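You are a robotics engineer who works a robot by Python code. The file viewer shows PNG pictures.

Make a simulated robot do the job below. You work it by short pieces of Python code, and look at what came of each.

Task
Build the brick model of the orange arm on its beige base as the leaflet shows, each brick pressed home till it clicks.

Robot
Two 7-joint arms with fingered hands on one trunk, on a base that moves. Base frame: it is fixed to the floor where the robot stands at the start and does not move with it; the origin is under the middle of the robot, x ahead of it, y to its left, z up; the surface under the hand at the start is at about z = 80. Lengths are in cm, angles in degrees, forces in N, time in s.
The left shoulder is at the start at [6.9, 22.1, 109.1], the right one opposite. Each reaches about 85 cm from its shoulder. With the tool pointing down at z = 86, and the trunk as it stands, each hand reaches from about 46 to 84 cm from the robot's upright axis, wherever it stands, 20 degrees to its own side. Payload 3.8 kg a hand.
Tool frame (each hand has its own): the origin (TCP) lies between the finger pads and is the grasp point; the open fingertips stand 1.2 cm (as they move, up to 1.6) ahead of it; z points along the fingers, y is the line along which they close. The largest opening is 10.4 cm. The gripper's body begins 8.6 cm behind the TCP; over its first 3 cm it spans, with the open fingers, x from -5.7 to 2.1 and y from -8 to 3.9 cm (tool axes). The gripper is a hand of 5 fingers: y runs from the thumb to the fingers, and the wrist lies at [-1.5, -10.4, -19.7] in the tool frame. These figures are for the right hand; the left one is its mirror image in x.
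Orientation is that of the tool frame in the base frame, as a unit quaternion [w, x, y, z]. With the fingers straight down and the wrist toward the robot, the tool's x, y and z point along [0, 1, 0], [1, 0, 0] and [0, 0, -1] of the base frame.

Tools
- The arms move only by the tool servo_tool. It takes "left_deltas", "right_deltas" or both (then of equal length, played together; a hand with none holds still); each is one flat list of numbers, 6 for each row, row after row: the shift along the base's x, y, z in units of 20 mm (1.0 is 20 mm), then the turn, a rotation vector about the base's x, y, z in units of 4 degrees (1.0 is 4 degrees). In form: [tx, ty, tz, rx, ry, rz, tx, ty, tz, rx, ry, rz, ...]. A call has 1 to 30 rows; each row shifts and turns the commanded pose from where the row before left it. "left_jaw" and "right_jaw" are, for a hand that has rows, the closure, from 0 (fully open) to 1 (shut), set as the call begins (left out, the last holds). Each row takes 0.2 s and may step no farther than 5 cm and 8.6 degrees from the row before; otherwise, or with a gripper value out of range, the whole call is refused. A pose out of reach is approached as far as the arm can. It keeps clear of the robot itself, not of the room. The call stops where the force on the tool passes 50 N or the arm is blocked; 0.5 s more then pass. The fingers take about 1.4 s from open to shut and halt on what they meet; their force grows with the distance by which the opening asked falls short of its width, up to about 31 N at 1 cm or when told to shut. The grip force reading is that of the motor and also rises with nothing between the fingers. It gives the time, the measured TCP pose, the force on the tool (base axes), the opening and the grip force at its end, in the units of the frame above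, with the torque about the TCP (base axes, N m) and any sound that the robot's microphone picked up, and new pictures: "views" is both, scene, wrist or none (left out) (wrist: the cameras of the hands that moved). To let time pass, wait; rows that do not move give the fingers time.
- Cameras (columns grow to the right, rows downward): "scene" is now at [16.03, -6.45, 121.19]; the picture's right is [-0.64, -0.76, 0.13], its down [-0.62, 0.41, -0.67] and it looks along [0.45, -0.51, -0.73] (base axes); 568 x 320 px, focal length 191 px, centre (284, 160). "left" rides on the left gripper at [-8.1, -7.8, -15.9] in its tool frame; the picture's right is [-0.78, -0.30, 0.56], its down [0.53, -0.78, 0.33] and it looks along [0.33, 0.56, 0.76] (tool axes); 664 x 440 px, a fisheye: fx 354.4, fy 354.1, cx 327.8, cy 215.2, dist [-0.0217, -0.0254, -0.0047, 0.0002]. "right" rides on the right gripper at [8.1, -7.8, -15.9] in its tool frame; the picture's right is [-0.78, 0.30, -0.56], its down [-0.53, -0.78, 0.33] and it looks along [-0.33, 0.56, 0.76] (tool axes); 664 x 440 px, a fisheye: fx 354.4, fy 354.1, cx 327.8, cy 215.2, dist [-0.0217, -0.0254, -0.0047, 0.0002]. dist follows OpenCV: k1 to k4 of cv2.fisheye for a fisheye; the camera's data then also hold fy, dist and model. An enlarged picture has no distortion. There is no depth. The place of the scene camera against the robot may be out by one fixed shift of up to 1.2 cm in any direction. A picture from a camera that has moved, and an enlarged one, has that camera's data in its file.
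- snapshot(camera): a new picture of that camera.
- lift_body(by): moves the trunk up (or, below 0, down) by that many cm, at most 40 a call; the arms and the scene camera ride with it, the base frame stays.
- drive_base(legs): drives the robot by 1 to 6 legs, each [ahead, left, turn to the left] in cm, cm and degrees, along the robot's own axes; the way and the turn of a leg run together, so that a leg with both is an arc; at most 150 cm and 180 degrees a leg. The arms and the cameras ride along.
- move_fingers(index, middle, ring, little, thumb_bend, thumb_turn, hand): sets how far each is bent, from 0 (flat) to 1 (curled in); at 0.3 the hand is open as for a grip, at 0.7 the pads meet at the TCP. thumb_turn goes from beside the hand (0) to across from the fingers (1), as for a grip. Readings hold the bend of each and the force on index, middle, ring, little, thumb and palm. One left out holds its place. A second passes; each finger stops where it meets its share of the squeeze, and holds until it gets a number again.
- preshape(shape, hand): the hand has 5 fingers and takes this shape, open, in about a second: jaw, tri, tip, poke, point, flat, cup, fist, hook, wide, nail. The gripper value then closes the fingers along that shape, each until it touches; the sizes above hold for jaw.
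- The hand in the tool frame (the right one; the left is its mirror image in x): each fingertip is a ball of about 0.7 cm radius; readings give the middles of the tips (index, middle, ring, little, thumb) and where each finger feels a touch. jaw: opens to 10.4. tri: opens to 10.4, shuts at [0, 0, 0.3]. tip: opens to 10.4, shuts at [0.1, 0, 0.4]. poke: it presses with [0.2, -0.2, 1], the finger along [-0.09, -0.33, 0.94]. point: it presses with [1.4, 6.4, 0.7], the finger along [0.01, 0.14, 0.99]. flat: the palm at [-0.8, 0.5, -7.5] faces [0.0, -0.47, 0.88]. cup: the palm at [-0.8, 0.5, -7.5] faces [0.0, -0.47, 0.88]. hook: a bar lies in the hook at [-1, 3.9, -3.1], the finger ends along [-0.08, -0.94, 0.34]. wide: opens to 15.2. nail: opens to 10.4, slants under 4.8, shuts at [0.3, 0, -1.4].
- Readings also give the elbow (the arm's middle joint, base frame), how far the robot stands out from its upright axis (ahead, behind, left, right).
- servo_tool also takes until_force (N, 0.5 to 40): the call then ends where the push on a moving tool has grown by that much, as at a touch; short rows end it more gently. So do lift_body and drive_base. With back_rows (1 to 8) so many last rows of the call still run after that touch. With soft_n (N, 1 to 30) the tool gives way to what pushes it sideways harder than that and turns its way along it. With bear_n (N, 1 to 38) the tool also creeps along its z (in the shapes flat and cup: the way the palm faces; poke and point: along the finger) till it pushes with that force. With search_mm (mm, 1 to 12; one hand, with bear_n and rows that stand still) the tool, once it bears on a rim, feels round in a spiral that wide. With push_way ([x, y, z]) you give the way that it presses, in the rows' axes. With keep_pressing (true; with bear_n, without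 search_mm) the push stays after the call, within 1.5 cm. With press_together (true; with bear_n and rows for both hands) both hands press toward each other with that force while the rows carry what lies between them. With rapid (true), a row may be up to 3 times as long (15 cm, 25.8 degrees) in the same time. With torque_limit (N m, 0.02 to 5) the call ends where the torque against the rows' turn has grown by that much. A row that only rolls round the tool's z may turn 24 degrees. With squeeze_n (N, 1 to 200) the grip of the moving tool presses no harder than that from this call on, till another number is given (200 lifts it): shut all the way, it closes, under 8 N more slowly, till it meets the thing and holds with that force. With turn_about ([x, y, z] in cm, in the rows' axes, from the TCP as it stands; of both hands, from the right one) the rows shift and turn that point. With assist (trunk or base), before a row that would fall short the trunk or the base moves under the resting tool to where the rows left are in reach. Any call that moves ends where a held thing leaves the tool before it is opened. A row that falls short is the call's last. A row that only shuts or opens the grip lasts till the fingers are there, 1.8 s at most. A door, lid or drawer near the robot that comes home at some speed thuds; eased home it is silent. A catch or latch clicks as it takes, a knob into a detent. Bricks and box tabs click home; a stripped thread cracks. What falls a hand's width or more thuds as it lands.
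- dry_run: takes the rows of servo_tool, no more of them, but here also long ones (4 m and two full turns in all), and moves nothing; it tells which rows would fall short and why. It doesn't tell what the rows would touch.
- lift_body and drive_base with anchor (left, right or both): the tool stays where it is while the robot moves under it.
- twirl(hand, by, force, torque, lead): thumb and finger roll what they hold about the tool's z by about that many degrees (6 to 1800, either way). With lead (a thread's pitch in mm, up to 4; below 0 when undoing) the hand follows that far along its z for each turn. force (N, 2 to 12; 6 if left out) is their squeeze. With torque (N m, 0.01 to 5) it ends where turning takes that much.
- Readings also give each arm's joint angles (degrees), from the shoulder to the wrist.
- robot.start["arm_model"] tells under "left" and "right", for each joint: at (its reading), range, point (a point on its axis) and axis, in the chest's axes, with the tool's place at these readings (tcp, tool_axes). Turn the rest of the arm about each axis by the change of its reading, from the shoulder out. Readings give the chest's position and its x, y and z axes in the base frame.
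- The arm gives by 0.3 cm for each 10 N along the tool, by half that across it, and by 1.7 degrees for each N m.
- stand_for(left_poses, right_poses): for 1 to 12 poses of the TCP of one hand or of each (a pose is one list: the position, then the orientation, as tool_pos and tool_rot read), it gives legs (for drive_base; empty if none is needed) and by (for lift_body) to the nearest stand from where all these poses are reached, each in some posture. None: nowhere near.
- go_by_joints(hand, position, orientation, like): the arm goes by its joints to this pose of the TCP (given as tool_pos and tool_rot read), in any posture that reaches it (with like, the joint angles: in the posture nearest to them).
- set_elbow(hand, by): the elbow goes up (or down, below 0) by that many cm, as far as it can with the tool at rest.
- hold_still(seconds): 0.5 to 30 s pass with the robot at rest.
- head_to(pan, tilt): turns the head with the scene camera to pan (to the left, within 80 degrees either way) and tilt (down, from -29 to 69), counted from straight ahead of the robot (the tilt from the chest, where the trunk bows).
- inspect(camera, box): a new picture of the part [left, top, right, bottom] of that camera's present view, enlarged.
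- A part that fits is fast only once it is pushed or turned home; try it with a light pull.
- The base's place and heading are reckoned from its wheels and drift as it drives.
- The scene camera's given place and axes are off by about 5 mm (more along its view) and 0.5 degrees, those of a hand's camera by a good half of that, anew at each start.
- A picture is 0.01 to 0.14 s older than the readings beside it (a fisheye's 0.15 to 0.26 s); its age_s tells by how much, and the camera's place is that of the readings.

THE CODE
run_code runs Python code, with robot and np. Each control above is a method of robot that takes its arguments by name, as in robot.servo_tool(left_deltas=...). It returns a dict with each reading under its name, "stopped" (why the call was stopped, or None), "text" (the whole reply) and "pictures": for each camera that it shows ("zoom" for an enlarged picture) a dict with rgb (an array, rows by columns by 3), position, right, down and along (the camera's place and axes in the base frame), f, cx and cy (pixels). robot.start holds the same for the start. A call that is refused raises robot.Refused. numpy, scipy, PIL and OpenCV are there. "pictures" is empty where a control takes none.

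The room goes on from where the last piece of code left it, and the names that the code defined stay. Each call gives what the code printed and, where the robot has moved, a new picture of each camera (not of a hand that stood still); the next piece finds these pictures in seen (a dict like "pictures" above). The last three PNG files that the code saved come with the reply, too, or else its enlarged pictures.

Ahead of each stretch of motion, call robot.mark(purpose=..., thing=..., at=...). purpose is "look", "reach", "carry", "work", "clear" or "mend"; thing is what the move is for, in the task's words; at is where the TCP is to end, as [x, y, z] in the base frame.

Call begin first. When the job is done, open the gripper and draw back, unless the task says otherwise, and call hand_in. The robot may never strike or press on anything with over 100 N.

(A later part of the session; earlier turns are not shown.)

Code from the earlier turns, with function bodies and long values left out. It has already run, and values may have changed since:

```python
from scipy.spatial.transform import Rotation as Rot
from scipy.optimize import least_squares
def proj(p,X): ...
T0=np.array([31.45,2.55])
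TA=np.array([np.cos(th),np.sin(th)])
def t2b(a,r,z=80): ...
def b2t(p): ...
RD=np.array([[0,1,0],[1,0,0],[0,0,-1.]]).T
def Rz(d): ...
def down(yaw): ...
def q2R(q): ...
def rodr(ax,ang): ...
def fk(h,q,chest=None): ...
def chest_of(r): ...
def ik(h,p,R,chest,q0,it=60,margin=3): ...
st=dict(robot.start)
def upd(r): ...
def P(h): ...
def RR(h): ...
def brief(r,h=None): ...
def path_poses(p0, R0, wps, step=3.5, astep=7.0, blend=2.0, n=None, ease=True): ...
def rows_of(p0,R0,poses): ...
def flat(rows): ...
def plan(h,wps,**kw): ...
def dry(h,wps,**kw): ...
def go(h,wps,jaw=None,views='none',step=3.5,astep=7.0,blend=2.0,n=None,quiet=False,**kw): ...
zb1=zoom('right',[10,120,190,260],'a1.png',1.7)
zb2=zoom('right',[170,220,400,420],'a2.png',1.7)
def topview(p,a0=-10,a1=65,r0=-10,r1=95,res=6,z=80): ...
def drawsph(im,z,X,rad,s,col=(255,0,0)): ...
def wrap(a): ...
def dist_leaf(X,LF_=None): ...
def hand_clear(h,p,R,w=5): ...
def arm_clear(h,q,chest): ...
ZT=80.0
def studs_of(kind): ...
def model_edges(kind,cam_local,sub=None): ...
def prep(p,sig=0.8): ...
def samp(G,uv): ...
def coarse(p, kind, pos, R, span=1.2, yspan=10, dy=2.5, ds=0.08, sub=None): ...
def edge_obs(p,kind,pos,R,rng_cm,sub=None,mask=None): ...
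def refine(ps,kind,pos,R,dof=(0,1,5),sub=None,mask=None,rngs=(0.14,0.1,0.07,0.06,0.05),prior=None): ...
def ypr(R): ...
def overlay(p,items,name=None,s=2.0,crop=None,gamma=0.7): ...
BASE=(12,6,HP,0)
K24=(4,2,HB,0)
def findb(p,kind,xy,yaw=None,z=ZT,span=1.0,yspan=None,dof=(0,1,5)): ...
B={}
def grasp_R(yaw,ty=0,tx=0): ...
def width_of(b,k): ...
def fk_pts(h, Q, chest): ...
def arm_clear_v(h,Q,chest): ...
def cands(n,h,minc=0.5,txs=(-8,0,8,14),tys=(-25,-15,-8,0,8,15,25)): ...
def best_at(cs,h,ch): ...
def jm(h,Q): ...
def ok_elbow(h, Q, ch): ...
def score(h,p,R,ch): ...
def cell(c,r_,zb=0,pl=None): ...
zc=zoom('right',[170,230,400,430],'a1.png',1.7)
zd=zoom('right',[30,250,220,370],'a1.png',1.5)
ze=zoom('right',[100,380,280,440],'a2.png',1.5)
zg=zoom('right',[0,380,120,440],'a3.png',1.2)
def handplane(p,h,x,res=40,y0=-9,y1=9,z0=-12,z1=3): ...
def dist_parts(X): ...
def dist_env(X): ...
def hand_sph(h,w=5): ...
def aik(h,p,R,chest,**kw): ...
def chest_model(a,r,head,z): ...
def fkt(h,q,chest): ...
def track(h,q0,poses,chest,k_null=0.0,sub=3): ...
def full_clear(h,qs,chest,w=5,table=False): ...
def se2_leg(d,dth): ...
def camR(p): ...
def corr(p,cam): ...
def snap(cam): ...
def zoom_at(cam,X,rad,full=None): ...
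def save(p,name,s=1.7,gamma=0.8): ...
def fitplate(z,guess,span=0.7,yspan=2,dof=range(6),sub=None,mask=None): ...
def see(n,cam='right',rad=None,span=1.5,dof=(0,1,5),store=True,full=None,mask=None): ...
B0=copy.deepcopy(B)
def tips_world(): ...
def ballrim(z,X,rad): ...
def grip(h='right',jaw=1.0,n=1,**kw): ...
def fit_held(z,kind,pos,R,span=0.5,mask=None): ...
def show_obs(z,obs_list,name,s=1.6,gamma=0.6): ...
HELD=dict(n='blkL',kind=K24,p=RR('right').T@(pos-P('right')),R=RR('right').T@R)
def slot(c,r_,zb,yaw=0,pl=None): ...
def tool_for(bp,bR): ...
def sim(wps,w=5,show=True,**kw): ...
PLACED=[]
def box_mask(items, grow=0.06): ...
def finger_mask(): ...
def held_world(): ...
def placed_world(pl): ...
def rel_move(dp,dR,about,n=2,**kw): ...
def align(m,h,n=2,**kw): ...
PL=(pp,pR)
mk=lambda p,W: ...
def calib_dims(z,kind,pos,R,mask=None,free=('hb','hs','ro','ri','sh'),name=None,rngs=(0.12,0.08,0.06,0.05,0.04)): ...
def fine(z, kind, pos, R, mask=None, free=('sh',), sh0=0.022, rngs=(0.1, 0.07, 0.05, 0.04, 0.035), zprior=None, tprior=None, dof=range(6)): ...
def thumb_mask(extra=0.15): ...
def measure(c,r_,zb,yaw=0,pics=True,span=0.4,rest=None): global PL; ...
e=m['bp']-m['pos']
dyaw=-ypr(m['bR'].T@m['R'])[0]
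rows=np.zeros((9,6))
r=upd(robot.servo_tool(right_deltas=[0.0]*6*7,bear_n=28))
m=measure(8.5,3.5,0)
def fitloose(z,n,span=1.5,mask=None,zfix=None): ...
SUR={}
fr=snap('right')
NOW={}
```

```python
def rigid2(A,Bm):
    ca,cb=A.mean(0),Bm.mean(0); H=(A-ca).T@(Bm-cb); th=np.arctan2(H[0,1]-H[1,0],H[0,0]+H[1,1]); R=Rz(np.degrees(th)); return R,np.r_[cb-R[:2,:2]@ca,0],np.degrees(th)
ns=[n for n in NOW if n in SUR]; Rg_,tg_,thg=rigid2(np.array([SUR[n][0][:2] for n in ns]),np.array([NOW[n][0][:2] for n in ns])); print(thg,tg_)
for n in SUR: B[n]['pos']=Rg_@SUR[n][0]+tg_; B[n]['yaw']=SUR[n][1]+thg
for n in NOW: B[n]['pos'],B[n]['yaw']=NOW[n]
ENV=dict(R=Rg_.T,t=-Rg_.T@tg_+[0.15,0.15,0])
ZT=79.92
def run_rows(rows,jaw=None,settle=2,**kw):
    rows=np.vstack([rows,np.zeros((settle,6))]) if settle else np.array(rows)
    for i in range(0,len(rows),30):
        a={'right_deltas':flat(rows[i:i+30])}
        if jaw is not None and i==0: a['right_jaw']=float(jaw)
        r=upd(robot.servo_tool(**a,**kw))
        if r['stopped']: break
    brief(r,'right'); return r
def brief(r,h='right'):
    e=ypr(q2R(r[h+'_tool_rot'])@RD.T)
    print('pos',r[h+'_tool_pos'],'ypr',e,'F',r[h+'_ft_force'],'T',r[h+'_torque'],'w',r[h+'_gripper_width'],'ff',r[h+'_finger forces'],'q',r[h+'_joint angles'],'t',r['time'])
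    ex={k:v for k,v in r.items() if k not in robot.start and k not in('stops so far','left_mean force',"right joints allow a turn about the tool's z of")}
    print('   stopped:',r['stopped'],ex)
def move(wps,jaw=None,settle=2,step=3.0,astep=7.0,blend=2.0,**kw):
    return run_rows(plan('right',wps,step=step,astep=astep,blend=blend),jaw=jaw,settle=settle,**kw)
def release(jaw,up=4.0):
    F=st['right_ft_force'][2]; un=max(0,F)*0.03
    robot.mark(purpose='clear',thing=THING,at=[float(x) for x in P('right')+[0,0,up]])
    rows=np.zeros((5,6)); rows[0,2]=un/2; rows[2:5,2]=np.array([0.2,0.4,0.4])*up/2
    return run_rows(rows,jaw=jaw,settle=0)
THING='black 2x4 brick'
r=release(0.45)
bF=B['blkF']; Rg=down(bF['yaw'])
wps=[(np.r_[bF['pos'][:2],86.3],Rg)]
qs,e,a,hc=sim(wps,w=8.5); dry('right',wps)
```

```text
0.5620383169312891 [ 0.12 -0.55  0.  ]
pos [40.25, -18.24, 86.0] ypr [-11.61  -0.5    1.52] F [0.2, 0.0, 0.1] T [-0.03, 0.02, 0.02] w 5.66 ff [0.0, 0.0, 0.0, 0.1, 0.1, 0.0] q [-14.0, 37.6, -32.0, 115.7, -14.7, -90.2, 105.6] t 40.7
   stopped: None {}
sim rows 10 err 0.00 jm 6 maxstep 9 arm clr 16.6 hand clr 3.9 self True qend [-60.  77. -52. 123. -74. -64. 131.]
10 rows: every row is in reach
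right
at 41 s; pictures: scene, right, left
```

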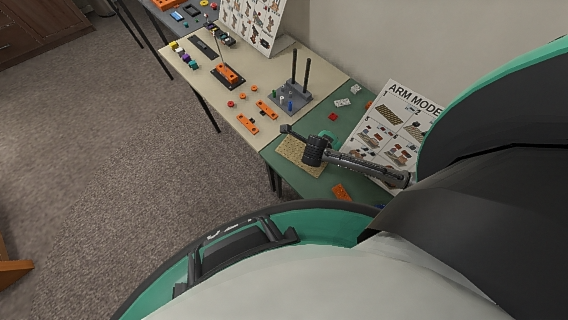

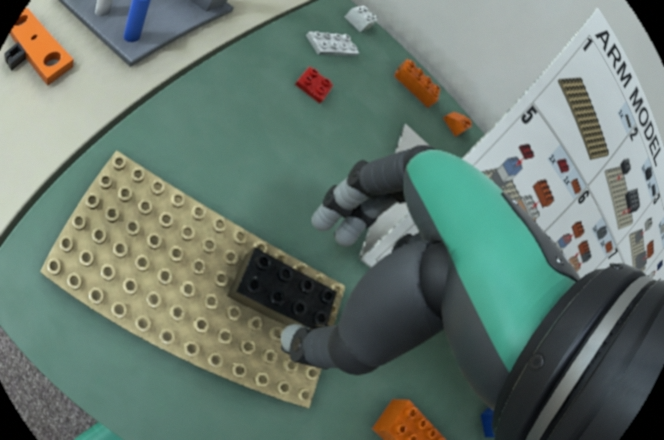

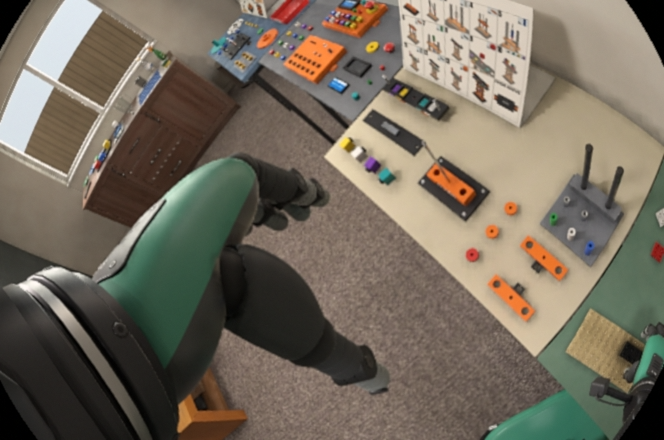

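```python
robot.mark(purpose='reach',thing=THING,at=[float(x) for x in np.r_[bF['pos'][:2],81.75]])
r=move(wps,jaw=0.17)
def look_brick(n,span=0.8,name='a1.png'):
    b=B[n]; k=b['kind']; z=zoom_at('right',b['pos']+[0,0,1],np.hypot(k[0],k[1])*0.8+span+1.0)
    tm,fm=thumb_mask(),finger_mask(); pos,R,info,o=fitloose(z,n,span=span,mask=lambda p,W: tm(p,W)&fm(p,W))
    print(n,pos,'moved',pos-b['pos'],'yaw',round(ypr(R)[0],2),'was',round(b['yaw'],2),info); b['pos']=pos; b['yaw']=ypr(R)[0]
    if name: show_obs(z,[(o,pos,R)],name,1.2)
    return z
z=look_brick('blkF'); print(st['right_fingertips'])
```

```text
pos [20.55, -44.04, 86.16] ypr [50.59  0.15  0.07] F [-0.5, 0.2, 0.2] T [-0.01, 0.0, 0.03] w 8.67 ff [0.0, 0.0, 0.0, 0.0, 0.0, 0.0] q [-46.6, 78.5, -66.8, 123.0, -71.6, -66.4, 131.4] t 43.7
   stopped: None {'right_mean force': [-0.05, 0.15, 0.02]}
blkF [ 20.36 -43.87  80.08] moved [-0.08  0.14  0.16] yaw 50.17 was 50.49 {'n': 540, 'N': 545, 'mad': 0.0049, 'sh': 0.033, 's': 0.69}
[[0.79, 4.98, 0.41], [-0.9, 4.94, 0.49], [-2.49, -0.72, -5.53], [-3.54, -0.74, -6.16], [0.04, -5.23, 0.28]]
at 44 s; pictures: scene, right, a1.png
```

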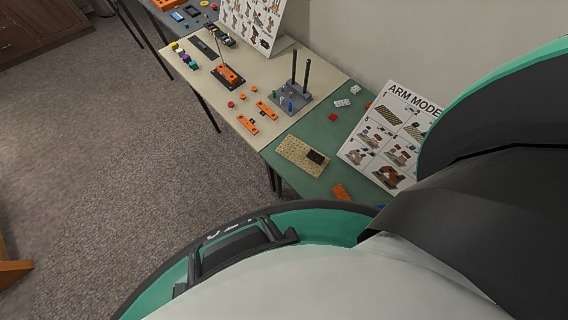

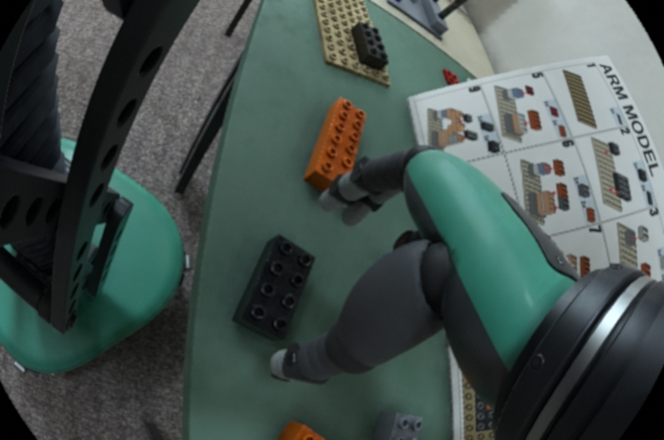

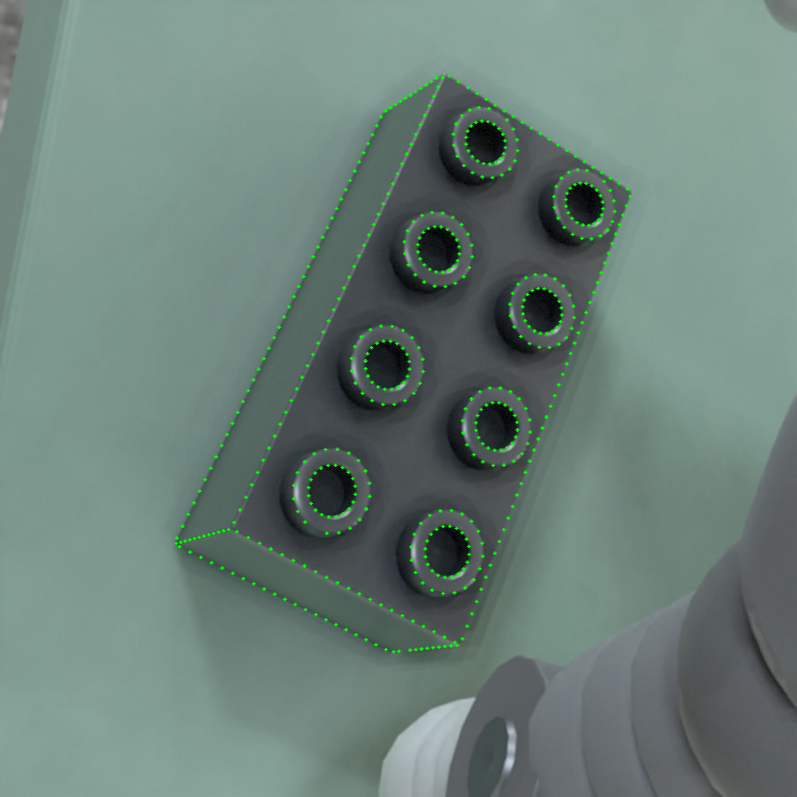

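```python
def pick(n,k,h=1.8,dx=0.0,dy=0.0,ty=0,tx=0,squeeze=None,name='a1.png'):
    global HELD
    b=B[n]; Rg=grasp_R(b['yaw']+90*k,ty,tx); g=b['pos']+[0,0,h]+down(b['yaw']+90*k)@np.array([dx,dy,0])
    r=move([(g,Rg)],settle=0,step=2.0)
    if r['stopped']: return r
    kw={} if squeeze is None else dict(squeeze_n=squeeze)
    r=run_rows(np.zeros((1,6)),jaw=1.0,settle=0,**kw)
    return inhand(n,name)
def inhand(n,name='a1.png'):
    global HELD
    b=B[n]; kind=b['kind']; z=zoom_at('right',b['pos']+[0,0,0.8],max(4.2,kind[0]*0.8+1.5)); tm=thumb_mask()
    pos,R,info,obs=fit_held(z,kind,b['pos'],Rz(b['yaw']),span=0.7,mask=tm)
    pos,R,info,o=fine(z,kind,pos,R,tm)
    HELD=dict(n=n,kind=kind,p=RR('right').T@(pos-P('right')),R=RR('right').T@R)
    print('in hand',HELD['p'],'world',pos,ypr(R),info,'tips',st['right_fingertips'])
    if name: show_obs(z,[(o,pos,R)],name,1.2)
pick('blkF',0,dx=0.12,dy=0.1)
```

```text
pos [20.14, -43.75, 81.96] ypr [50.01  0.25  0.03] F [-0.1, 0.1, -0.4] T [0.02, 0.03, 0.01] w 8.67 ff [0.0, 0.1, 0.1, 0.0, 0.1, 0.0] q [-43.8, 70.9, -65.7, 114.7, -71.4, -62.0, 131.3] t 44.8
   stopped: None {}
pos [20.17, -43.75, 81.96] ypr [50.01  0.4   0.1 ] F [0.6, -0.1, 0.4] T [0.0, 0.03, 0.01] w 6.22 ff [1.0, 0.0, 0.0, 0.0, 1.1, 0.0] q [-43.8, 71.0, -65.6, 114.7, -71.3, -62.0, 131.3] t 46.4
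   stopped: None {'right_mean force': [0.0, -0.01, -0.03], 'right_touch': [[0.89, 2.97, 0.44], None, None, None, [0.01, -3.48, 0.33]]}
in hand [-0.14 -0.29  1.96] world [ 20.07 -44.07  80.  ] [49.37  0.12  0.02] {'n': 445, 'N': 456, 'mad': 0.0047, 'sh': 0.04} tips [[0.87, 3.47, 0.43], [-0.86, 3.69, 0.42], [-2.49, -0.72, -5.53], [-3.54, -0.74, -6.16], [0.03, -4.13, 0.31]]
at 46 s; pictures: scene, right, a1.png
```

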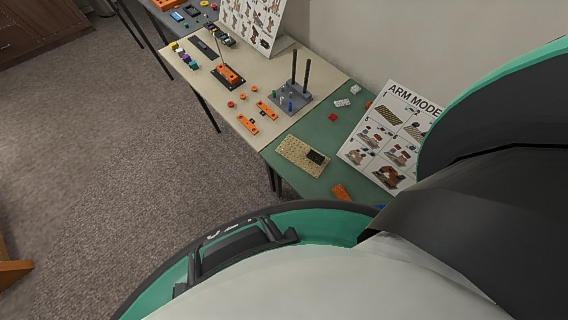

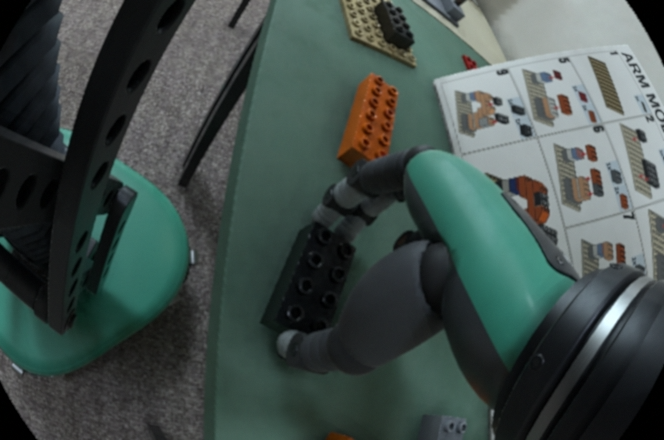

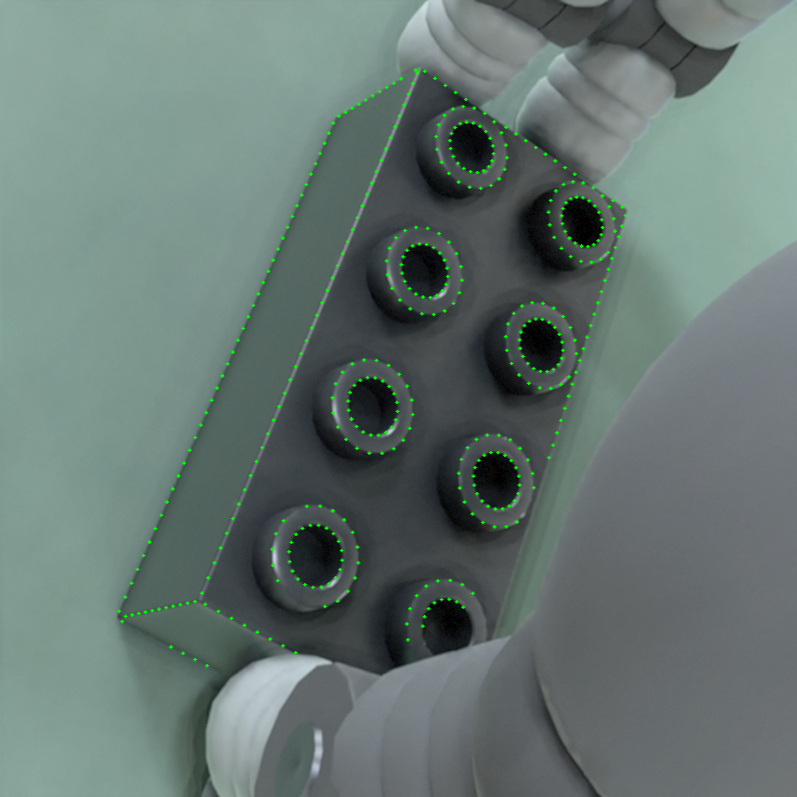

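```python
print(st['right_grip_force'],st['right_bend'])
r=run_rows(np.zeros((3,6)),settle=0); print(st['right_grip_force'],st['right_bend'],st['right_fingertips'])
```

```text
21.7 [0.48, 0.47, 0.95, 0.96, 0.45, 0.99]
pos [20.17, -43.75, 81.96] ypr [50.01  0.4   0.1 ] F [0.0, -0.1, 0.8] T [0.01, 0.01, -0.01] w 4.96 ff [15.4, 15.4, 0.0, 0.1, 30.9, 0.0] q [-43.8, 71.0, -65.6, 114.7, -71.3, -62.0, 131.2] t 47.5
   stopped: None {'right_mean force': [0.26, -0.04, 0.09], 'right_touch': [[0.87, 3.1, 0.33], [-0.84, 3.09, 0.41], None, None, [0.04, -3.31, 0.27]]}
31.0 [0.48, 0.49, 1.0, 1.0, 0.55, 0.99] [[0.87, 3.47, 0.43], [-0.79, 3.53, 0.39], [-2.53, -0.59, -6.43], [-3.65, -0.7, -6.97], [0.12, -3.67, 0.31]]
at 48 s; pictures: scene, right
```

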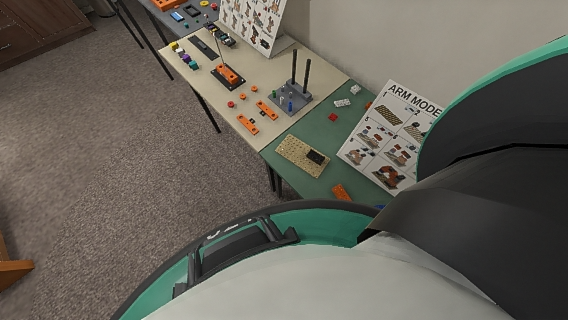

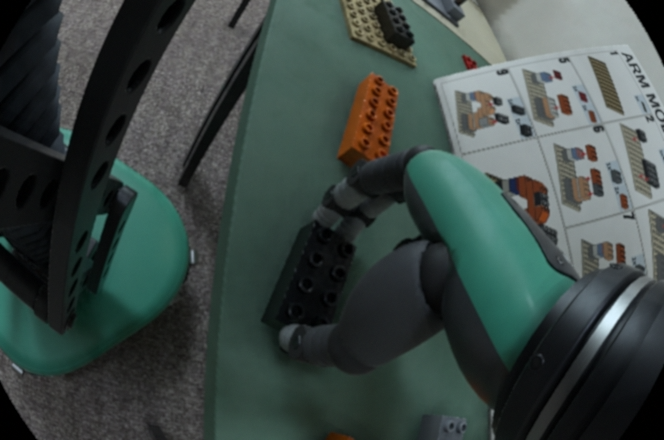

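```python
inhand('blkF',None)
def level(pl): return (pl[0],Rz(ypr(pl[1])[0]))
def carry_wps(c,r_,zb,yaw,off=(0,0),hover=0.9,ztrav=86.5,via=None,lift=None):
    bp,bR=slot(c,r_,zb,yaw,level(PL)); tp,tR=tool_for(bp+level(PL)[1]@np.array([off[0],off[1],0]),bR)
    w=[(np.r_[P('right')[:2],lift or ztrav],RR('right'))]+(via or [])+[(np.r_[tp[:2],max(ztrav,tp[2]+3.2)],tR),(tp+[0,0,hover],tR)]
    return w,tp
wps,tp=carry_wps(8.5,1.5,0,180,off=(0,-0.45),ztrav=86.3)
sim(wps,w=7,step=3.0); dry('right',wps,step=3.0)
robot.mark(purpose='carry',thing=THING,at=[float(x) for x in tp])
r=move(wps,blend=1.5)
m=measure(8.5,1.5,0,180)
```

```text
in hand [-0.14 -0.18  1.96] world [ 20.14 -43.99  80.  ] [49.49 -0.13  0.41] {'n': 424, 'N': 438, 'mad': 0.0047, 'sh': 0.04} tips [[0.87, 3.47, 0.43], [-0.79, 3.53, 0.39], [-2.53, -0.59, -6.43], [-3.65, -0.7, -6.97], [0.12, -3.67, 0.31]]
sim rows 14 err 0.01 jm 15 maxstep 12 arm clr 14.0 hand clr 8.5 self True qend [  0.  70. -58. 113.   2. -23.  52.]
14 rows: every row is in reach
right 
pos [35.96, -17.32, 83.67] ypr [80.82  0.32 -0.37] F [-0.3, 0.2, -0.3] T [-0.01, -0.02, 0.0] w 4.91 ff [14.9, 15.3, 0.0, 0.0, 30.3, 0.1] q [-1.2, 69.5, -56.3, 113.6, 3.1, -23.7, 50.5] t 50.8
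   stopped: None {'right_mean force': [0.14, 0.04, -0.56], 'right_touch': [[1.0, 3.05, 0.4], [-0.85, 3.13, 0.47], None, None, [-0.03, -3.31, 0.26]]}
held {'n': 389, 'N': 444, 'mad': 0.0049, 'sh': 0.027} in hand [-0.25 -0.13  2.23] shift [-0.12  0.06  0.27] [ 0.28  0.2  -0.37] | plate [ 39.04 -13.19  80.  ] [-100.02    0.08    0.33] {'n': 1115, 'N': 1141, 'mad': 0.0069, 'sh': 0.026} 0.33
ERROR plate axes [-0.07 -0.44  0.82] ypr [ 0.6  -0.06  0.09]
at 51 s; pictures: scene, right, a1.png
```

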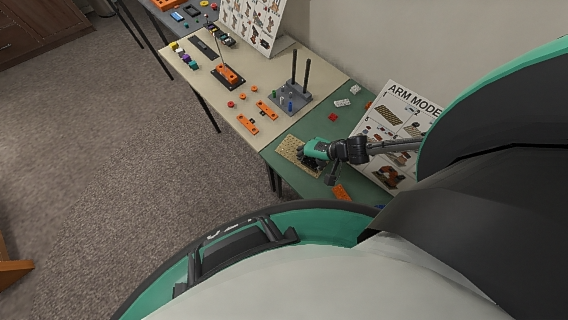

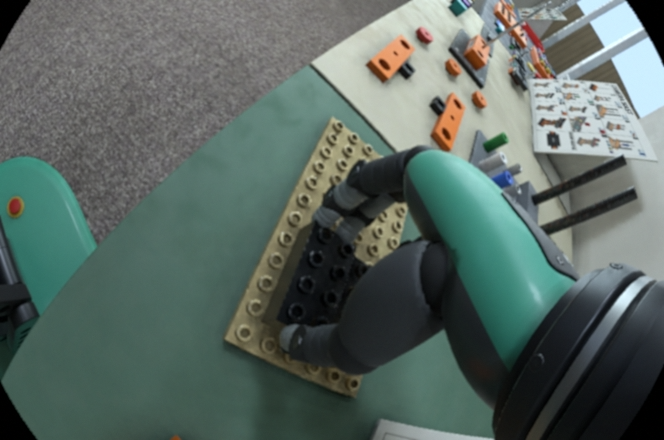

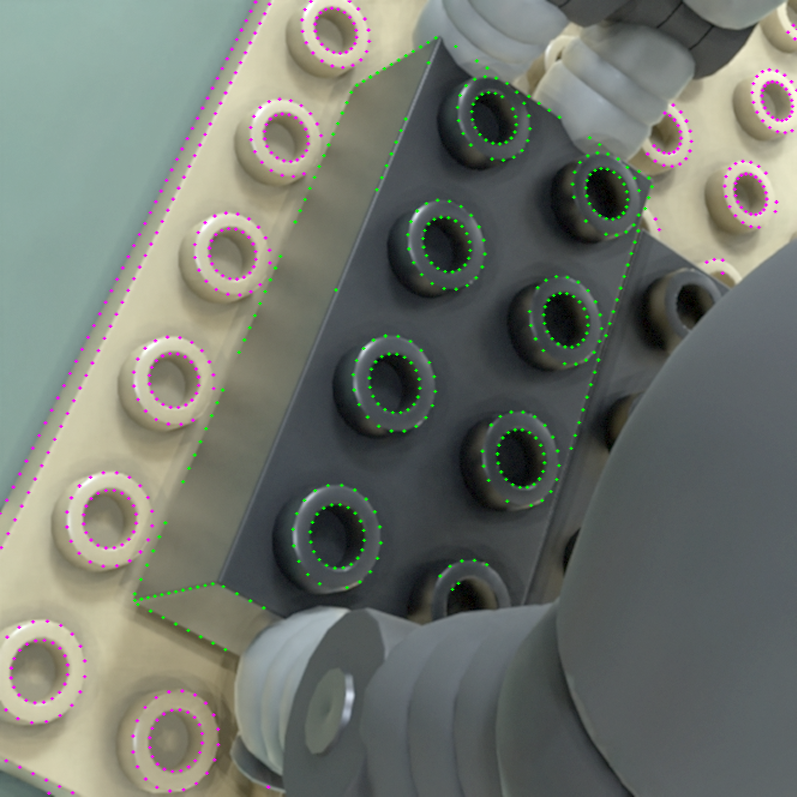

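```python
def align(m,h=0.5,off=(0,0),n=2,settle=0,tilt=True):
    p0,R0_=P('right'),RR('right'); dR=m['bR']@m['R'].T
    if not tilt: dR=Rz(ypr(dR)[0])
    goal=m['bp']+PL[1]@np.array([off[0],off[1],h]); p1=goal+dR@(p0-m['pos'])
    return run_rows(rows_of(p0,R0_,path_poses(p0,R0_,[(p1,dR@R0_)],n=n,ease=False)),settle=settle)
def press(F=28,search=2,n=3,**kw):
    robot.mark(purpose='work',thing=THING,at=[float(x) for x in P('right')-[0,0,0.5]])
    if search: kw['search_mm']=search
    r=upd(robot.servo_tool(right_deltas=[0.0]*6*n,bear_n=F,**kw)); brief(r); return r
r=align(m,0.5,off=(0,-0.02))
r=press()
print(r['text'].split('head pan')[1])
m=measure(8.5,1.5,0,180)
```

```text
pos [36.61, -17.27, 83.15] ypr [80.13  0.3  -0.49] F [0.5, 0.3, -0.2] T [0.01, 0.03, -0.01] w 4.91 ff [15.1, 15.2, 0.0, 0.0, 30.3, 0.0] q [-1.1, 69.2, -56.1, 112.6, 3.2, -23.1, 50.7] t 51.5
   stopped: None {'right_touch': [[0.85, 3.12, 0.31], [-0.77, 3.11, 0.37], None, None, [-0.01, -3.33, 0.28]]}
pos [36.51, -17.22, 83.0] ypr [80.13  0.19 -0.48] F [0.4, 0.3, 1.3] T [0.05, 0.01, -0.04] w 4.84 ff [15.3, 16.1, 0.1, 0.0, 31.2, 0.1] q [-1.9, 68.4, -55.1, 112.1, 3.5, -23.1, 49.7] t 68.5
   stopped: None {'right_mean force': [-0.13, -0.6, 4.97], 'right_touch': [[0.83, 3.05, 0.43], [-0.85, 2.97, 0.42], None, None, [0.0, -3.47, 0.2]], 'the right tool went since the first touch': [-0.03, 0.13, -0.12]}
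, tilt: [-24.9, 65.9]
stops so far: 1
held {'n': 387, 'N': 438, 'mad': 0.0047, 'sh': 0.023} in hand [-0.18 -0.34  2.13] shift [ 0.07 -0.21 -0.1 ] [ 0.16  0.47 -0.19] | plate [ 39.04 -13.12  79.9 ] [-99.87  -0.09  -0.01] {'n': 1177, 'N': 1218, 'mad': 0.0081, 'sh': 0.029} 0.3
ERROR plate axes [0.02 0.01 0.32] ypr [-0.08 -0.24  0.73]
at 68 s; pictures: scene, right, a1.png
```

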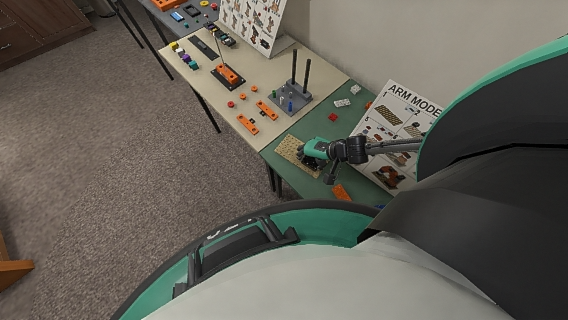

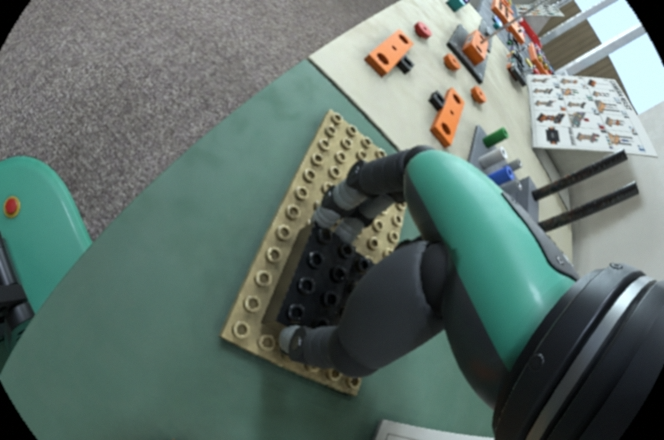

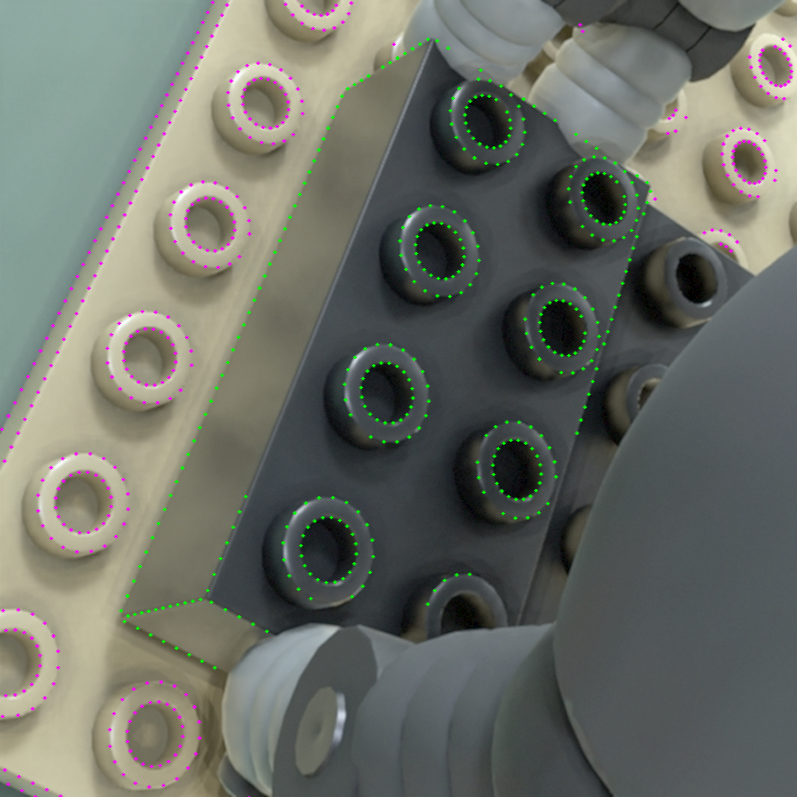

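```python
r=press(F=28,search=0,n=7)
m=measure(8.5,1.5,0,180)
```

```text
pos [36.54, -17.14, 82.46] ypr [80.13 -0.05 -0.57] F [2.5, -5.4, 28.1] T [-0.19, 0.03, -0.09] w 4.86 ff [14.0, 14.9, 0.1, 0.0, 33.6, 0.0] q [-1.8, 67.2, -55.2, 110.7, 3.3, -22.8, 49.3] t 70.0
   stopped: None {'right_mean force': [0.9, -3.93, 19.89], 'right_touch': [[0.93, 2.92, 0.35], [-0.78, 2.88, 0.25], None, None, [-0.09, -3.43, 0.34]], 'heard': 'click'}
held {'n': 382, 'N': 447, 'mad': 0.0038, 'sh': 0.026} in hand [-0.16 -0.29  1.89] shift [ 0.03  0.05 -0.24] [0.33 0.05 0.36] | plate [ 39.04 -12.98  79.92] [-99.65  -0.03   0.13] {'n': 1100, 'N': 1140, 'mad': 0.0079, 'sh': 0.026} 0.34
ERROR plate axes [0.01 0.01 0.01] ypr [ 0.03 -0.12  0.33]
at 70 s; pictures: scene, right, a1.png
```

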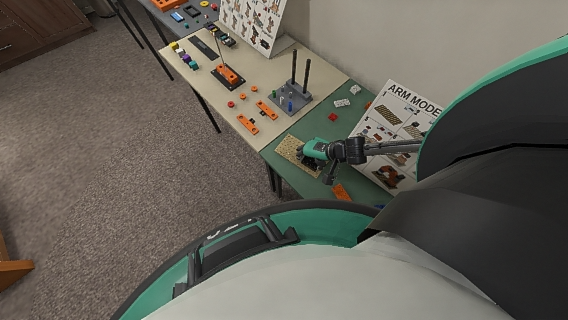

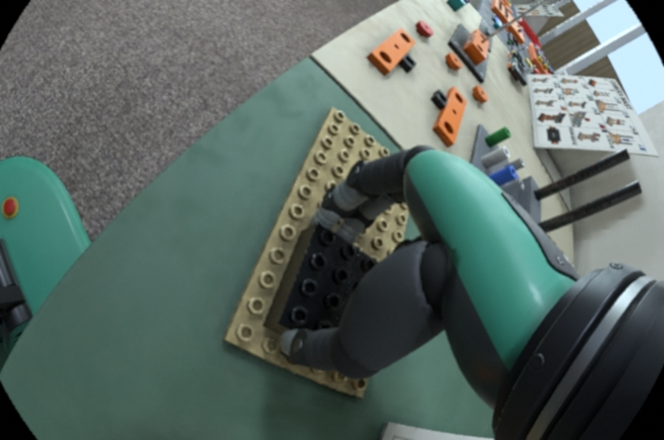

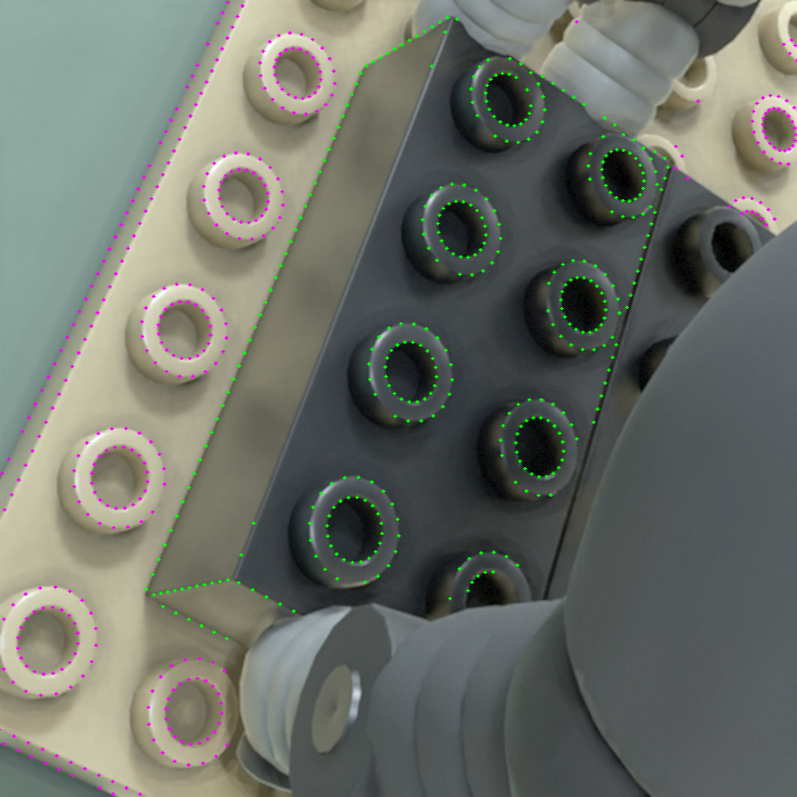

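```python
PLACED.append((K24,8.5,1.5,0,0))
_hs=hand_sph
def hand_sph(h,w=5):
    s=_hs(h,w); s[(s[:,2]<-19),3]=2.8; return s
def arm_spheres(h,Q,chest):
    cp,cR=chest; sg=1 if h=='left' else -1
    S,E,M,W=fk_pts(h,Q,chest)
    R5=Rot.from_euler('YXZ',np.stack([-Q[:,0],sg*Q[:,1],sg*Q[:,2]],1),degrees=True)*Rot.from_euler('YZ',np.stack([-Q[:,3],sg*Q[:,4]],1),degrees=True)
    ax=R5.as_matrix()[:,:,1]@cR.T
    t=np.linspace(0.12,1,14)[None,:,None]
    X=np.concatenate([W[:,None]+(M-W)[:,None]*t,M[:,None]+(E-M)[:,None]*t[:,::5],E[:,None],S+(E-S)[:,None]*t[:,::4],(W+2.2*ax)[:,None],(W-2.2*ax)[:,None]],1)
    rad=np.r_[np.full(14,2.9),np.full(3,3.6),7,np.full(4,5.0),3.35,3.35]
    return X,rad
def arm_clear_v(h,Q,chest):
    X,rad=arm_spheres(h,Q,chest); Xf=X.reshape(-1,3)
    dt=np.hypot(np.maximum(-(Xf[:,:2]-T0)@TA,0),Xf[:,2]-80)
    return (np.minimum(dist_env(Xf),dt).reshape(len(Q),-1)-rad).min(1)
def chest_at(dz=0,dr=0,da=0,dh=0):
    bx,by,bh=st['robot x, y, heading']; a_,r_=b2t([bx,by]); return chest_model(a_+da,r_+dr,bh+20+dh,st['chest position'][2]+dz)
print(chest_at()[0],st['chest position'])
def best_list(n,ch,top=4,**kw):
    out=[]
    for c,p,R,y,ty,tx in cands(n,'right',minc=0.2,**kw):
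        Q=aik('right',p,R,ch,phis=np.arange(0,360,6),margin=5)
        if len(Q)==0: continue
        a=arm_clear_v('right',Q,ch); i=a.argmax(); out.append((round(float(min(c,a[i])),1),round(float(c),1),round(float(a[i]),1),y,ty,tx,Q[i].round().astype(int).tolist()))
    return sorted(out,key=lambda o:-(o[0]-0.04*abs(o[4])-0.1*abs(o[5])))[:top]
for dz,dr,dh in [(0,0,0),(-6,0,0),(-11,0,0),(-16,0,0),(0,8,0),(-8,8,0),(-8,0,-12)]:
    print('dz',dz,'dr',dr,'dh',dh)
    for o in best_list('blk22a',chest_at(dz,dr,0,dh),3,txs=(-6,0,6),tys=(-18,-10,0,10,18)): print('    ',o)
```

```text
[ -1.44 -25.78 136.96] [-1.51, -26.18, 136.96]
dz 0 dr 0 dh 0
     (0.8, 0.8, 9.0, 22, 0, 0, [-44, 45, 22, 19, -20, 39, 88])
     (1.4, 1.4, 9.8, 22, 0, -6, [-42, 43, 19, 17, -6, 41, 77])
     (-1.5, 1.2, -1.5, -68, -18, 0, [7, 66, -114, 26, 139, -41, 86])
dz -6 dr 0 dh 0
     (3.7, 3.7, 10.9, 22, 10, 0, [-54, 46, 31, 23, 158, -51, -82])
     (4.1, 4.1, 11.8, 22, 10, -6, [-55, 43, 31, 26, -13, 49, 91])
     (0.8, 0.8, 8.7, 22, 0, 0, [-59, 33, 53, 48, 121, -36, -67])
dz -11 dr 0 dh 0
     (6.3, 6.3, 12.4, 22, 18, -6, [122, 136, -141, 23, -18, 61, 100])
     (3.7, 3.7, 12.0, 22, 10, 0, [110, 140, -136, 43, 152, -46, -73])
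     (4.1, 4.1, 12.7, 22, 10, -6, [109, 142, -137, 45, -17, 44, 98])
dz -16 dr 0 dh 0
     (6.1, 6.1, 12.4, 22, 18, 0, [110, 137, -132, 35, 155, -61, -70])
     (6.3, 6.3, 13.1, 22, 18, -6, [105, 138, -141, 39, -4, 56, 101])
     (5.7, 5.7, 10.9, 22, 18, 6, [113, 133, -134, 28, 150, -65, -67])
dz 0 dr 8 dh 0
     (3.7, 3.7, 12.8, 22, 10, 0, [-53, 48, 13, 37, -2, 34, 93])
     (4.1, 4.1, 13.5, 22, 10, -6, [-53, 44, 17, 39, 4, 34, 83])
     (3.4, 3.4, 12.0, 22, 10, 6, [-50, 49, 17, 34, 157, -37, -73])
dz -8 dr 8 dh 0
     (8.7, 8.7, 9.3, 112, -18, 6, [141, 136, -110, 31, 90, -83, -147])
     (6.1, 6.1, 14.4, 22, 18, 0, [-48, 30, 67, 50, 106, -55, -54])
     (6.3, 6.3, 13.1, 22, 18, -6, [113, 141, -142, 52, -15, 39, 103])
dz -8 dr 0 dh -12
     (6.1, 6.1, 12.9, 22, 18, 0, [-42, 57, 20, 24, 155, -56, -74])
     (6.3, 6.3, 13.3, 22, 18, -6, [-49, 66, -21, 30, -143, -54, -93])
     (3.7, 3.7, 12.3, 22, 10, 0, [-60, 54, 31, 46, 153, -39, -71])
at 70 s; pictures: none, as the robot has not moved
```

```python
def TP(a,r_,z): return np.linalg.solve(ENV['R'],t2b(a,r_,z)-ENV['t'])
def TRr(yawT,ty=0,tx=0): return grasp_R(yawT-20,ty,tx)
def simq(q0,p0,R0_,wps,ch,w=5,verbose=False,**kw):
    ps=path_poses(p0,R0_,wps,**kw); qs,e=track('right',q0,ps,ch); a,hc=full_clear('right',qs,ch,w)
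    print('rows',len(ps),'err %.2f'%e.max(),'jm %.0f'%jm('right',qs).min(),'maxstep %.0f'%np.abs(np.diff(np.vstack([q0,qs]),axis=0)).max(),'arm %.1f hand %.1f'%(a.min(),hc.min()),'self',ok_elbow('right',qs,ch).all(),'qend',qs[-1].round())
    if verbose:
        for i in range(len(qs)): print('   ',b2t(ps[i][0]).round(),round(ps[i][0][2]),qs[i].round(),'%.1f %.1f %.2f'%(a[i],hc[i],e[i]))
    return qs
b=B['blk22a']; Rg=grasp_R(b['yaw'],10,0); Cn=chest_at(); q0=np.array(st['right_joint angles']); up=P('right')+[0,0,4]
hov=b['pos']+[0,0,15]+TP(0,1.5,0)-TP(0,0,0)
for wps in ([(up,RR('right')),(TP(11,42,88),TRr(75)),(TP(20,73,93),TRr(35,5)),(hov,Rg)],
            [(up,RR('right')),(TP(24,30,110),TRr(70)),(TP(42,70,111),TRr(28,8)),(hov,Rg)]):
    qs=simq(q0,P('right'),RR('right'),wps,Cn,verbose=False,step=3.5)
    ch=chest_at(-8); p1,R1_,_,_=fkt('right',qs[-1],ch); q2=simq(qs[-1],p1,R1_,[(b['pos']+[0,0,5.5],Rg),(b['pos']+[0,0,1.8],Rg)],ch,step=2)
    tpl=slot(1.5,2.5,0)[0]+[0,0,2.6]
    q3=simq(q2[-1],b['pos']+[0,0,1.8],Rg,[(b['pos']+[0,0,7],Rg),(TP(21,72,88),TRr(22,10)),(TP(14,50,87),TRr(20,10)),(tpl+[0,0,4],TRr(10,10)),(tpl,TRr(10,10))],ch,step=3.5)
    q3=simq(q2[-1],b['pos']+[0,0,1.8],Rg,[(b['pos']+[0,0,7],Rg),(TP(45,71,111),TRr(22,10)),(TP(33,30,111),TRr(15,10)),(tpl+[0,0,6],TRr(10,10)),(tpl,TRr(10,10))],ch,step=3.5)
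```

```text
rows 26 err 15.98 jm 1 maxstep 17 arm 2.0 hand -1.1 self True qend [-65.  94. -48.  83. -21. -44. 170.]
rows 9 err 2.93 jm 0 maxstep 79 arm -1.9 hand -2.3 self True qend [ 120.  141. -130.   36.  -42.   49.  108.]
rows 30 err 6.88 jm 0 maxstep 70 arm 11.1 hand 2.6 self True qend [ -2.  27. -35. 114. 162.  93. -77.]
rows 35 err 10.44 jm 0 maxstep 96 arm 11.2 hand -1.2 self True qend [-65. 147.  20. 125.  43. -53. 171.]
rows 28 err 3.68 jm 0 maxstep 133 arm 13.7 hand 2.6 self True qend [ -18.   78. -131.   47.  115.   75.   77.]
rows 4 err 0.01 jm 17 maxstep 6 arm 6.0 hand 3.7 self True qend [ -20.   69. -129.   36.  119.   70.   79.]
rows 30 err 1.89 jm 0 maxstep 59 arm 6.4 hand 3.9 self True qend [ -2.  27. -35. 114. 162.  93. -77.]
rows 35 err 27.00 jm 0 maxstep 168 arm 6.4 hand -1.5 self True qend [ 155.  147. -146.  130.   42. -101.   62.]
at 70 s; pictures: none, as the robot has not moved
```

```python
for dz in (-5,-9,-13):
    ch=chest_at(dz); print('=== dz',dz)
    for n in ['blk22a','white','o24a','o24b','slopeA','blkB','grayB']:
        for o in best_list(n,ch,2,txs=(-6,0,6),tys=(-12,0,12)): print('  %-6s'%n,o)
    for n in ['blue','wpl','red']:
        b=B[n]; print('  %-6s'%n,' '.join('y%4d w%.1f:%3d (%.1f)'%(wrap(b['yaw']+90*k+20),width_of(b,k),score('right',b['pos']+[0,0,1.5],down(b['yaw']+90*k),ch),hand_clear('right',b['pos']+[0,0,1.5],down(b['yaw']+90*k))) for k in range(4)))
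    for c,zb in((1.5,4),(8.5,4),(1.5,11),(8.5,11)):
        print('  place',c,zb,' '.join('y%4d:%3d'%(y+20,score('right',cell(c,2.5,zb),down(y),ch)) for y in(-10,80,170,-100)))
```

```text
=== dz -5
  blk22a (0.8, 0.8, 9.0, 22, 0, 0, [116, 141, -141, 45, 148, -31, -78])
  blk22a (1.4, 1.4, 10.0, 22, 0, -6, [-60, 34, 45, 45, 147, -33, -86])
  white  (1.6, 1.6, 6.1, -8, 0, 0, [63, 17, 124, 21, -146, -33, 68])
  white  (2.0, 2.0, 7.4, -8, 0, -6, [63, 12, 120, 28, -152, -28, 76])
  o24a   (3.3, 3.7, 3.3, 94, 0, 0, [62, 59, -141, 33, -148, -47, -113])
  o24a   (3.8, 3.8, 4.0, 94, 0, 6, [63, 60, -134, 34, 14, 43, 78])
  o24b   (1.9, 2.0, 1.9, 83, -12, 0, [57, 82, -141, 55, -123, -39, -148])
  o24b   (2.0, 2.0, 2.5, 83, -12, 6, [59, 85, -134, 58, -140, -29, -138])
  slopeA (0.8, 3.4, 0.8, -22, -12, 6, [77, 64, -137, 62, 77, -51, 106])
  slopeA (-0.4, 3.6, -0.4, -22, 0, 6, [76, 74, -132, 72, 60, -43, 121])
  blkB   (1.7, 1.7, 2.1, -46, -12, 6, [49, 86, -114, 64, 82, -46, 108])
  blkB   (1.0, 1.9, 1.0, -46, -12, 0, [72, 83, -141, 67, 75, -47, 119])
  grayB  (6.1, 6.1, 14.3, 4, 12, 0, [-60, 21, 58, 51, 124, -38, -57])
  grayB  (6.5, 6.5, 14.2, 4, 12, -6, [114, 115, 133, 53, -77, -56, -119])
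  blue   y  48 w3.2: 21 (3.2) y 138 w3.2: 34 (3.8) y-131 w3.2: 23 (1.9) y -41 w3.2:  7 (3.2)
  wpl    y -29 w6.4: 43 (3.4) y  60 w3.2: -1 (2.8) y 150 w6.4: -1 (3.8) y-119 w3.2: -1 (2.7)
  red    y   5 w3.2: 48 (5.9) y  95 w3.2: -1 (0.2) y-174 w3.2: -1 (8.8) y -84 w3.2: -1 (2.2)
  place 1.5 4 y  10: 23 y 100: 31 y 190: 51 y -80: 26
  place 8.5 4 y  10: 20 y 100: 19 y 190: 44 y -80: 28
  place 1.5 11 y  10: 20 y 100: 20 y 190: 47 y -80: 24
  place 8.5 11 y  10:  8 y 100:  8 y 190: 33 y -80: 25
=== dz -9
  blk22a (4.3, 4.3, 11.7, 22, 12, 0, [118, 137, -140, 32, 153, -51, -76])
  blk22a (4.6, 4.6, 12.6, 22, 12, -6, [117, 139, -141, 34, -18, 49, 97])
  white  (2.2, 2.2, 2.3, 82, -12, 0, [75, 57, -135, 43, 8, 19, 89])
  white  (1.6, 1.6, 8.1, -8, 0, 0, [72, 7, 119, 44, -128, -28, 49])
  o24a   (3.6, 3.7, 3.6, 94, 0, 0, [75, 71, -136, 49, 13, 41, 73])
  o24a   (3.8, 3.8, 4.2, 94, 0, 6, [78, 70, -137, 49, 1, 39, 84])
  o24b   (2.0, 2.0, 2.1, 83, -12, 0, [-56, 98, -29, 64, -119, -40, -151])
  o24b   (2.0, 2.0, 2.9, 83, -12, 6, [-56, 103, -31, 67, -119, -34, -147])
  slopeA (0.8, 3.4, 0.8, -22, -12, 6, [87, 72, -138, 71, 71, -57, 106])
  slopeA (-0.6, 3.6, -0.6, -22, 0, 6, [87, 81, -135, 81, 57, -50, 118])
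  blkB   (1.4, 1.9, 1.4, -46, -12, 0, [-58, 106, -21, 75, 86, -40, 121])
  blkB   (1.7, 1.7, 2.7, -46, -12, 6, [-56, 106, -24, 72, 100, -36, 109])
  grayB  (8.6, 8.6, 13.7, 94, -12, 6, [-58, 46, 38, 18, 141, -79, -148])
  grayB  (6.1, 6.1, 14.0, 4, 12, 0, [-35, 14, 103, 60, 67, -65, -48])
  blue   y  48 w3.2: 13 (3.2) y 138 w3.2: 27 (3.8) y-131 w3.2: 20 (1.9) y -41 w3.2:  5 (3.2)
  wpl    y -29 w6.4: 37 (3.4) y  60 w3.2: -1 (2.8) y 150 w6.4: -1 (3.8) y-119 w3.2: -1 (2.7)
  red    y   5 w3.2: 44 (5.9) y  95 w3.2: -1 (0.2) y-174 w3.2: 19 (8.8) y -84 w3.2: -1 (2.2)
  place 1.5 4 y  10: 21 y 100: 24 y 190: 49 y -80: 25
  place 8.5 4 y  10: 12 y 100: 12 y 190: 37 y -80: 26
  place 1.5 11 y  10: 18 y 100: 14 y 190: 45 y -80: 22
  place 8.5 11 y  10:  2 y 100:  1 y 190: 28 y -80: 23
=== dz -13
  blk22a (4.3, 4.3, 12.3, 22, 12, 0, [108, 140, -134, 43, 153, -49, -72])
  blk22a (4.6, 4.6, 13.0, 22, 12, -6, [105, 140, -139, 46, -9, 46, 98])
  white  (2.2, 2.2, 2.5, 82, -12, 0, [87, 65, -136, 55, -16, 16, 107])
  white  (1.6, 1.6, 9.1, -8, 0, 0, [77, 1, 114, 56, -113, -29, 34])
  o24a   (3.2, 3.7, 3.2, 94, 0, 0, [83, 81, -130, 59, -9, 39, 86])
  o24a   (3.8, 3.8, 3.8, 94, 0, 6, [86, 79, -131, 60, 158, -38, -82])
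  o24b   (2.0, 2.0, 2.4, 83, -12, 0, [-58, 112, -44, 72, -98, -51, -156])
  o24b   (2.0, 2.0, 3.1, 83, -12, 6, [-53, 114, -46, 74, -103, -43, -152])
  slopeA (1.2, 3.4, 1.2, -22, -12, 6, [-61, 120, -2, 79, 88, -46, 109])
  slopeA (-0.1, 3.6, -0.1, -22, 0, 6, [-52, 122, -16, 88, 75, -31, 130])
  blkB   (1.5, 1.9, 1.5, -46, -12, 0, [-52, 118, -38, 83, 100, -30, 120])
  blkB   (1.7, 1.7, 2.8, -46, -12, 6, [-51, 118, -40, 79, 117, -27, 102])
  grayB  (8.6, 8.6, 15.0, 94, -12, 6, [108, 139, -132, 36, 141, -76, -142])
  grayB  (6.1, 6.1, 13.9, 4, 12, 0, [-34, 13, 107, 67, 64, -71, -44])
  blue   y  48 w3.2:  7 (3.2) y 138 w3.2: 21 (3.8) y-131 w3.2: 12 (1.9) y -41 w3.2: -1 (3.2)
  wpl    y -29 w6.4: 33 (3.4) y  60 w3.2: -1 (2.8) y 150 w6.4: -1 (3.8) y-119 w3.2: -1 (2.7)
  red    y   5 w3.2: 39 (5.9) y  95 w3.2: -1 (0.2) y-174 w3.2: 17 (8.8) y -84 w3.2: -1 (2.2)
  place 1.5 4 y  10: 18 y 100: 17 y 190: 48 y -80: 24
  place 8.5 4 y  10:  5 y 100:  5 y 190: 30 y -80: 24
  place 1.5 11 y  10: 16 y 100:  9 y 190: 42 y -80: 20
  place 8.5 11 y  10: -1 y 100: -1 y 190: 23 y -80: 20
at 70 s; pictures: none, as the robot has not moved
```

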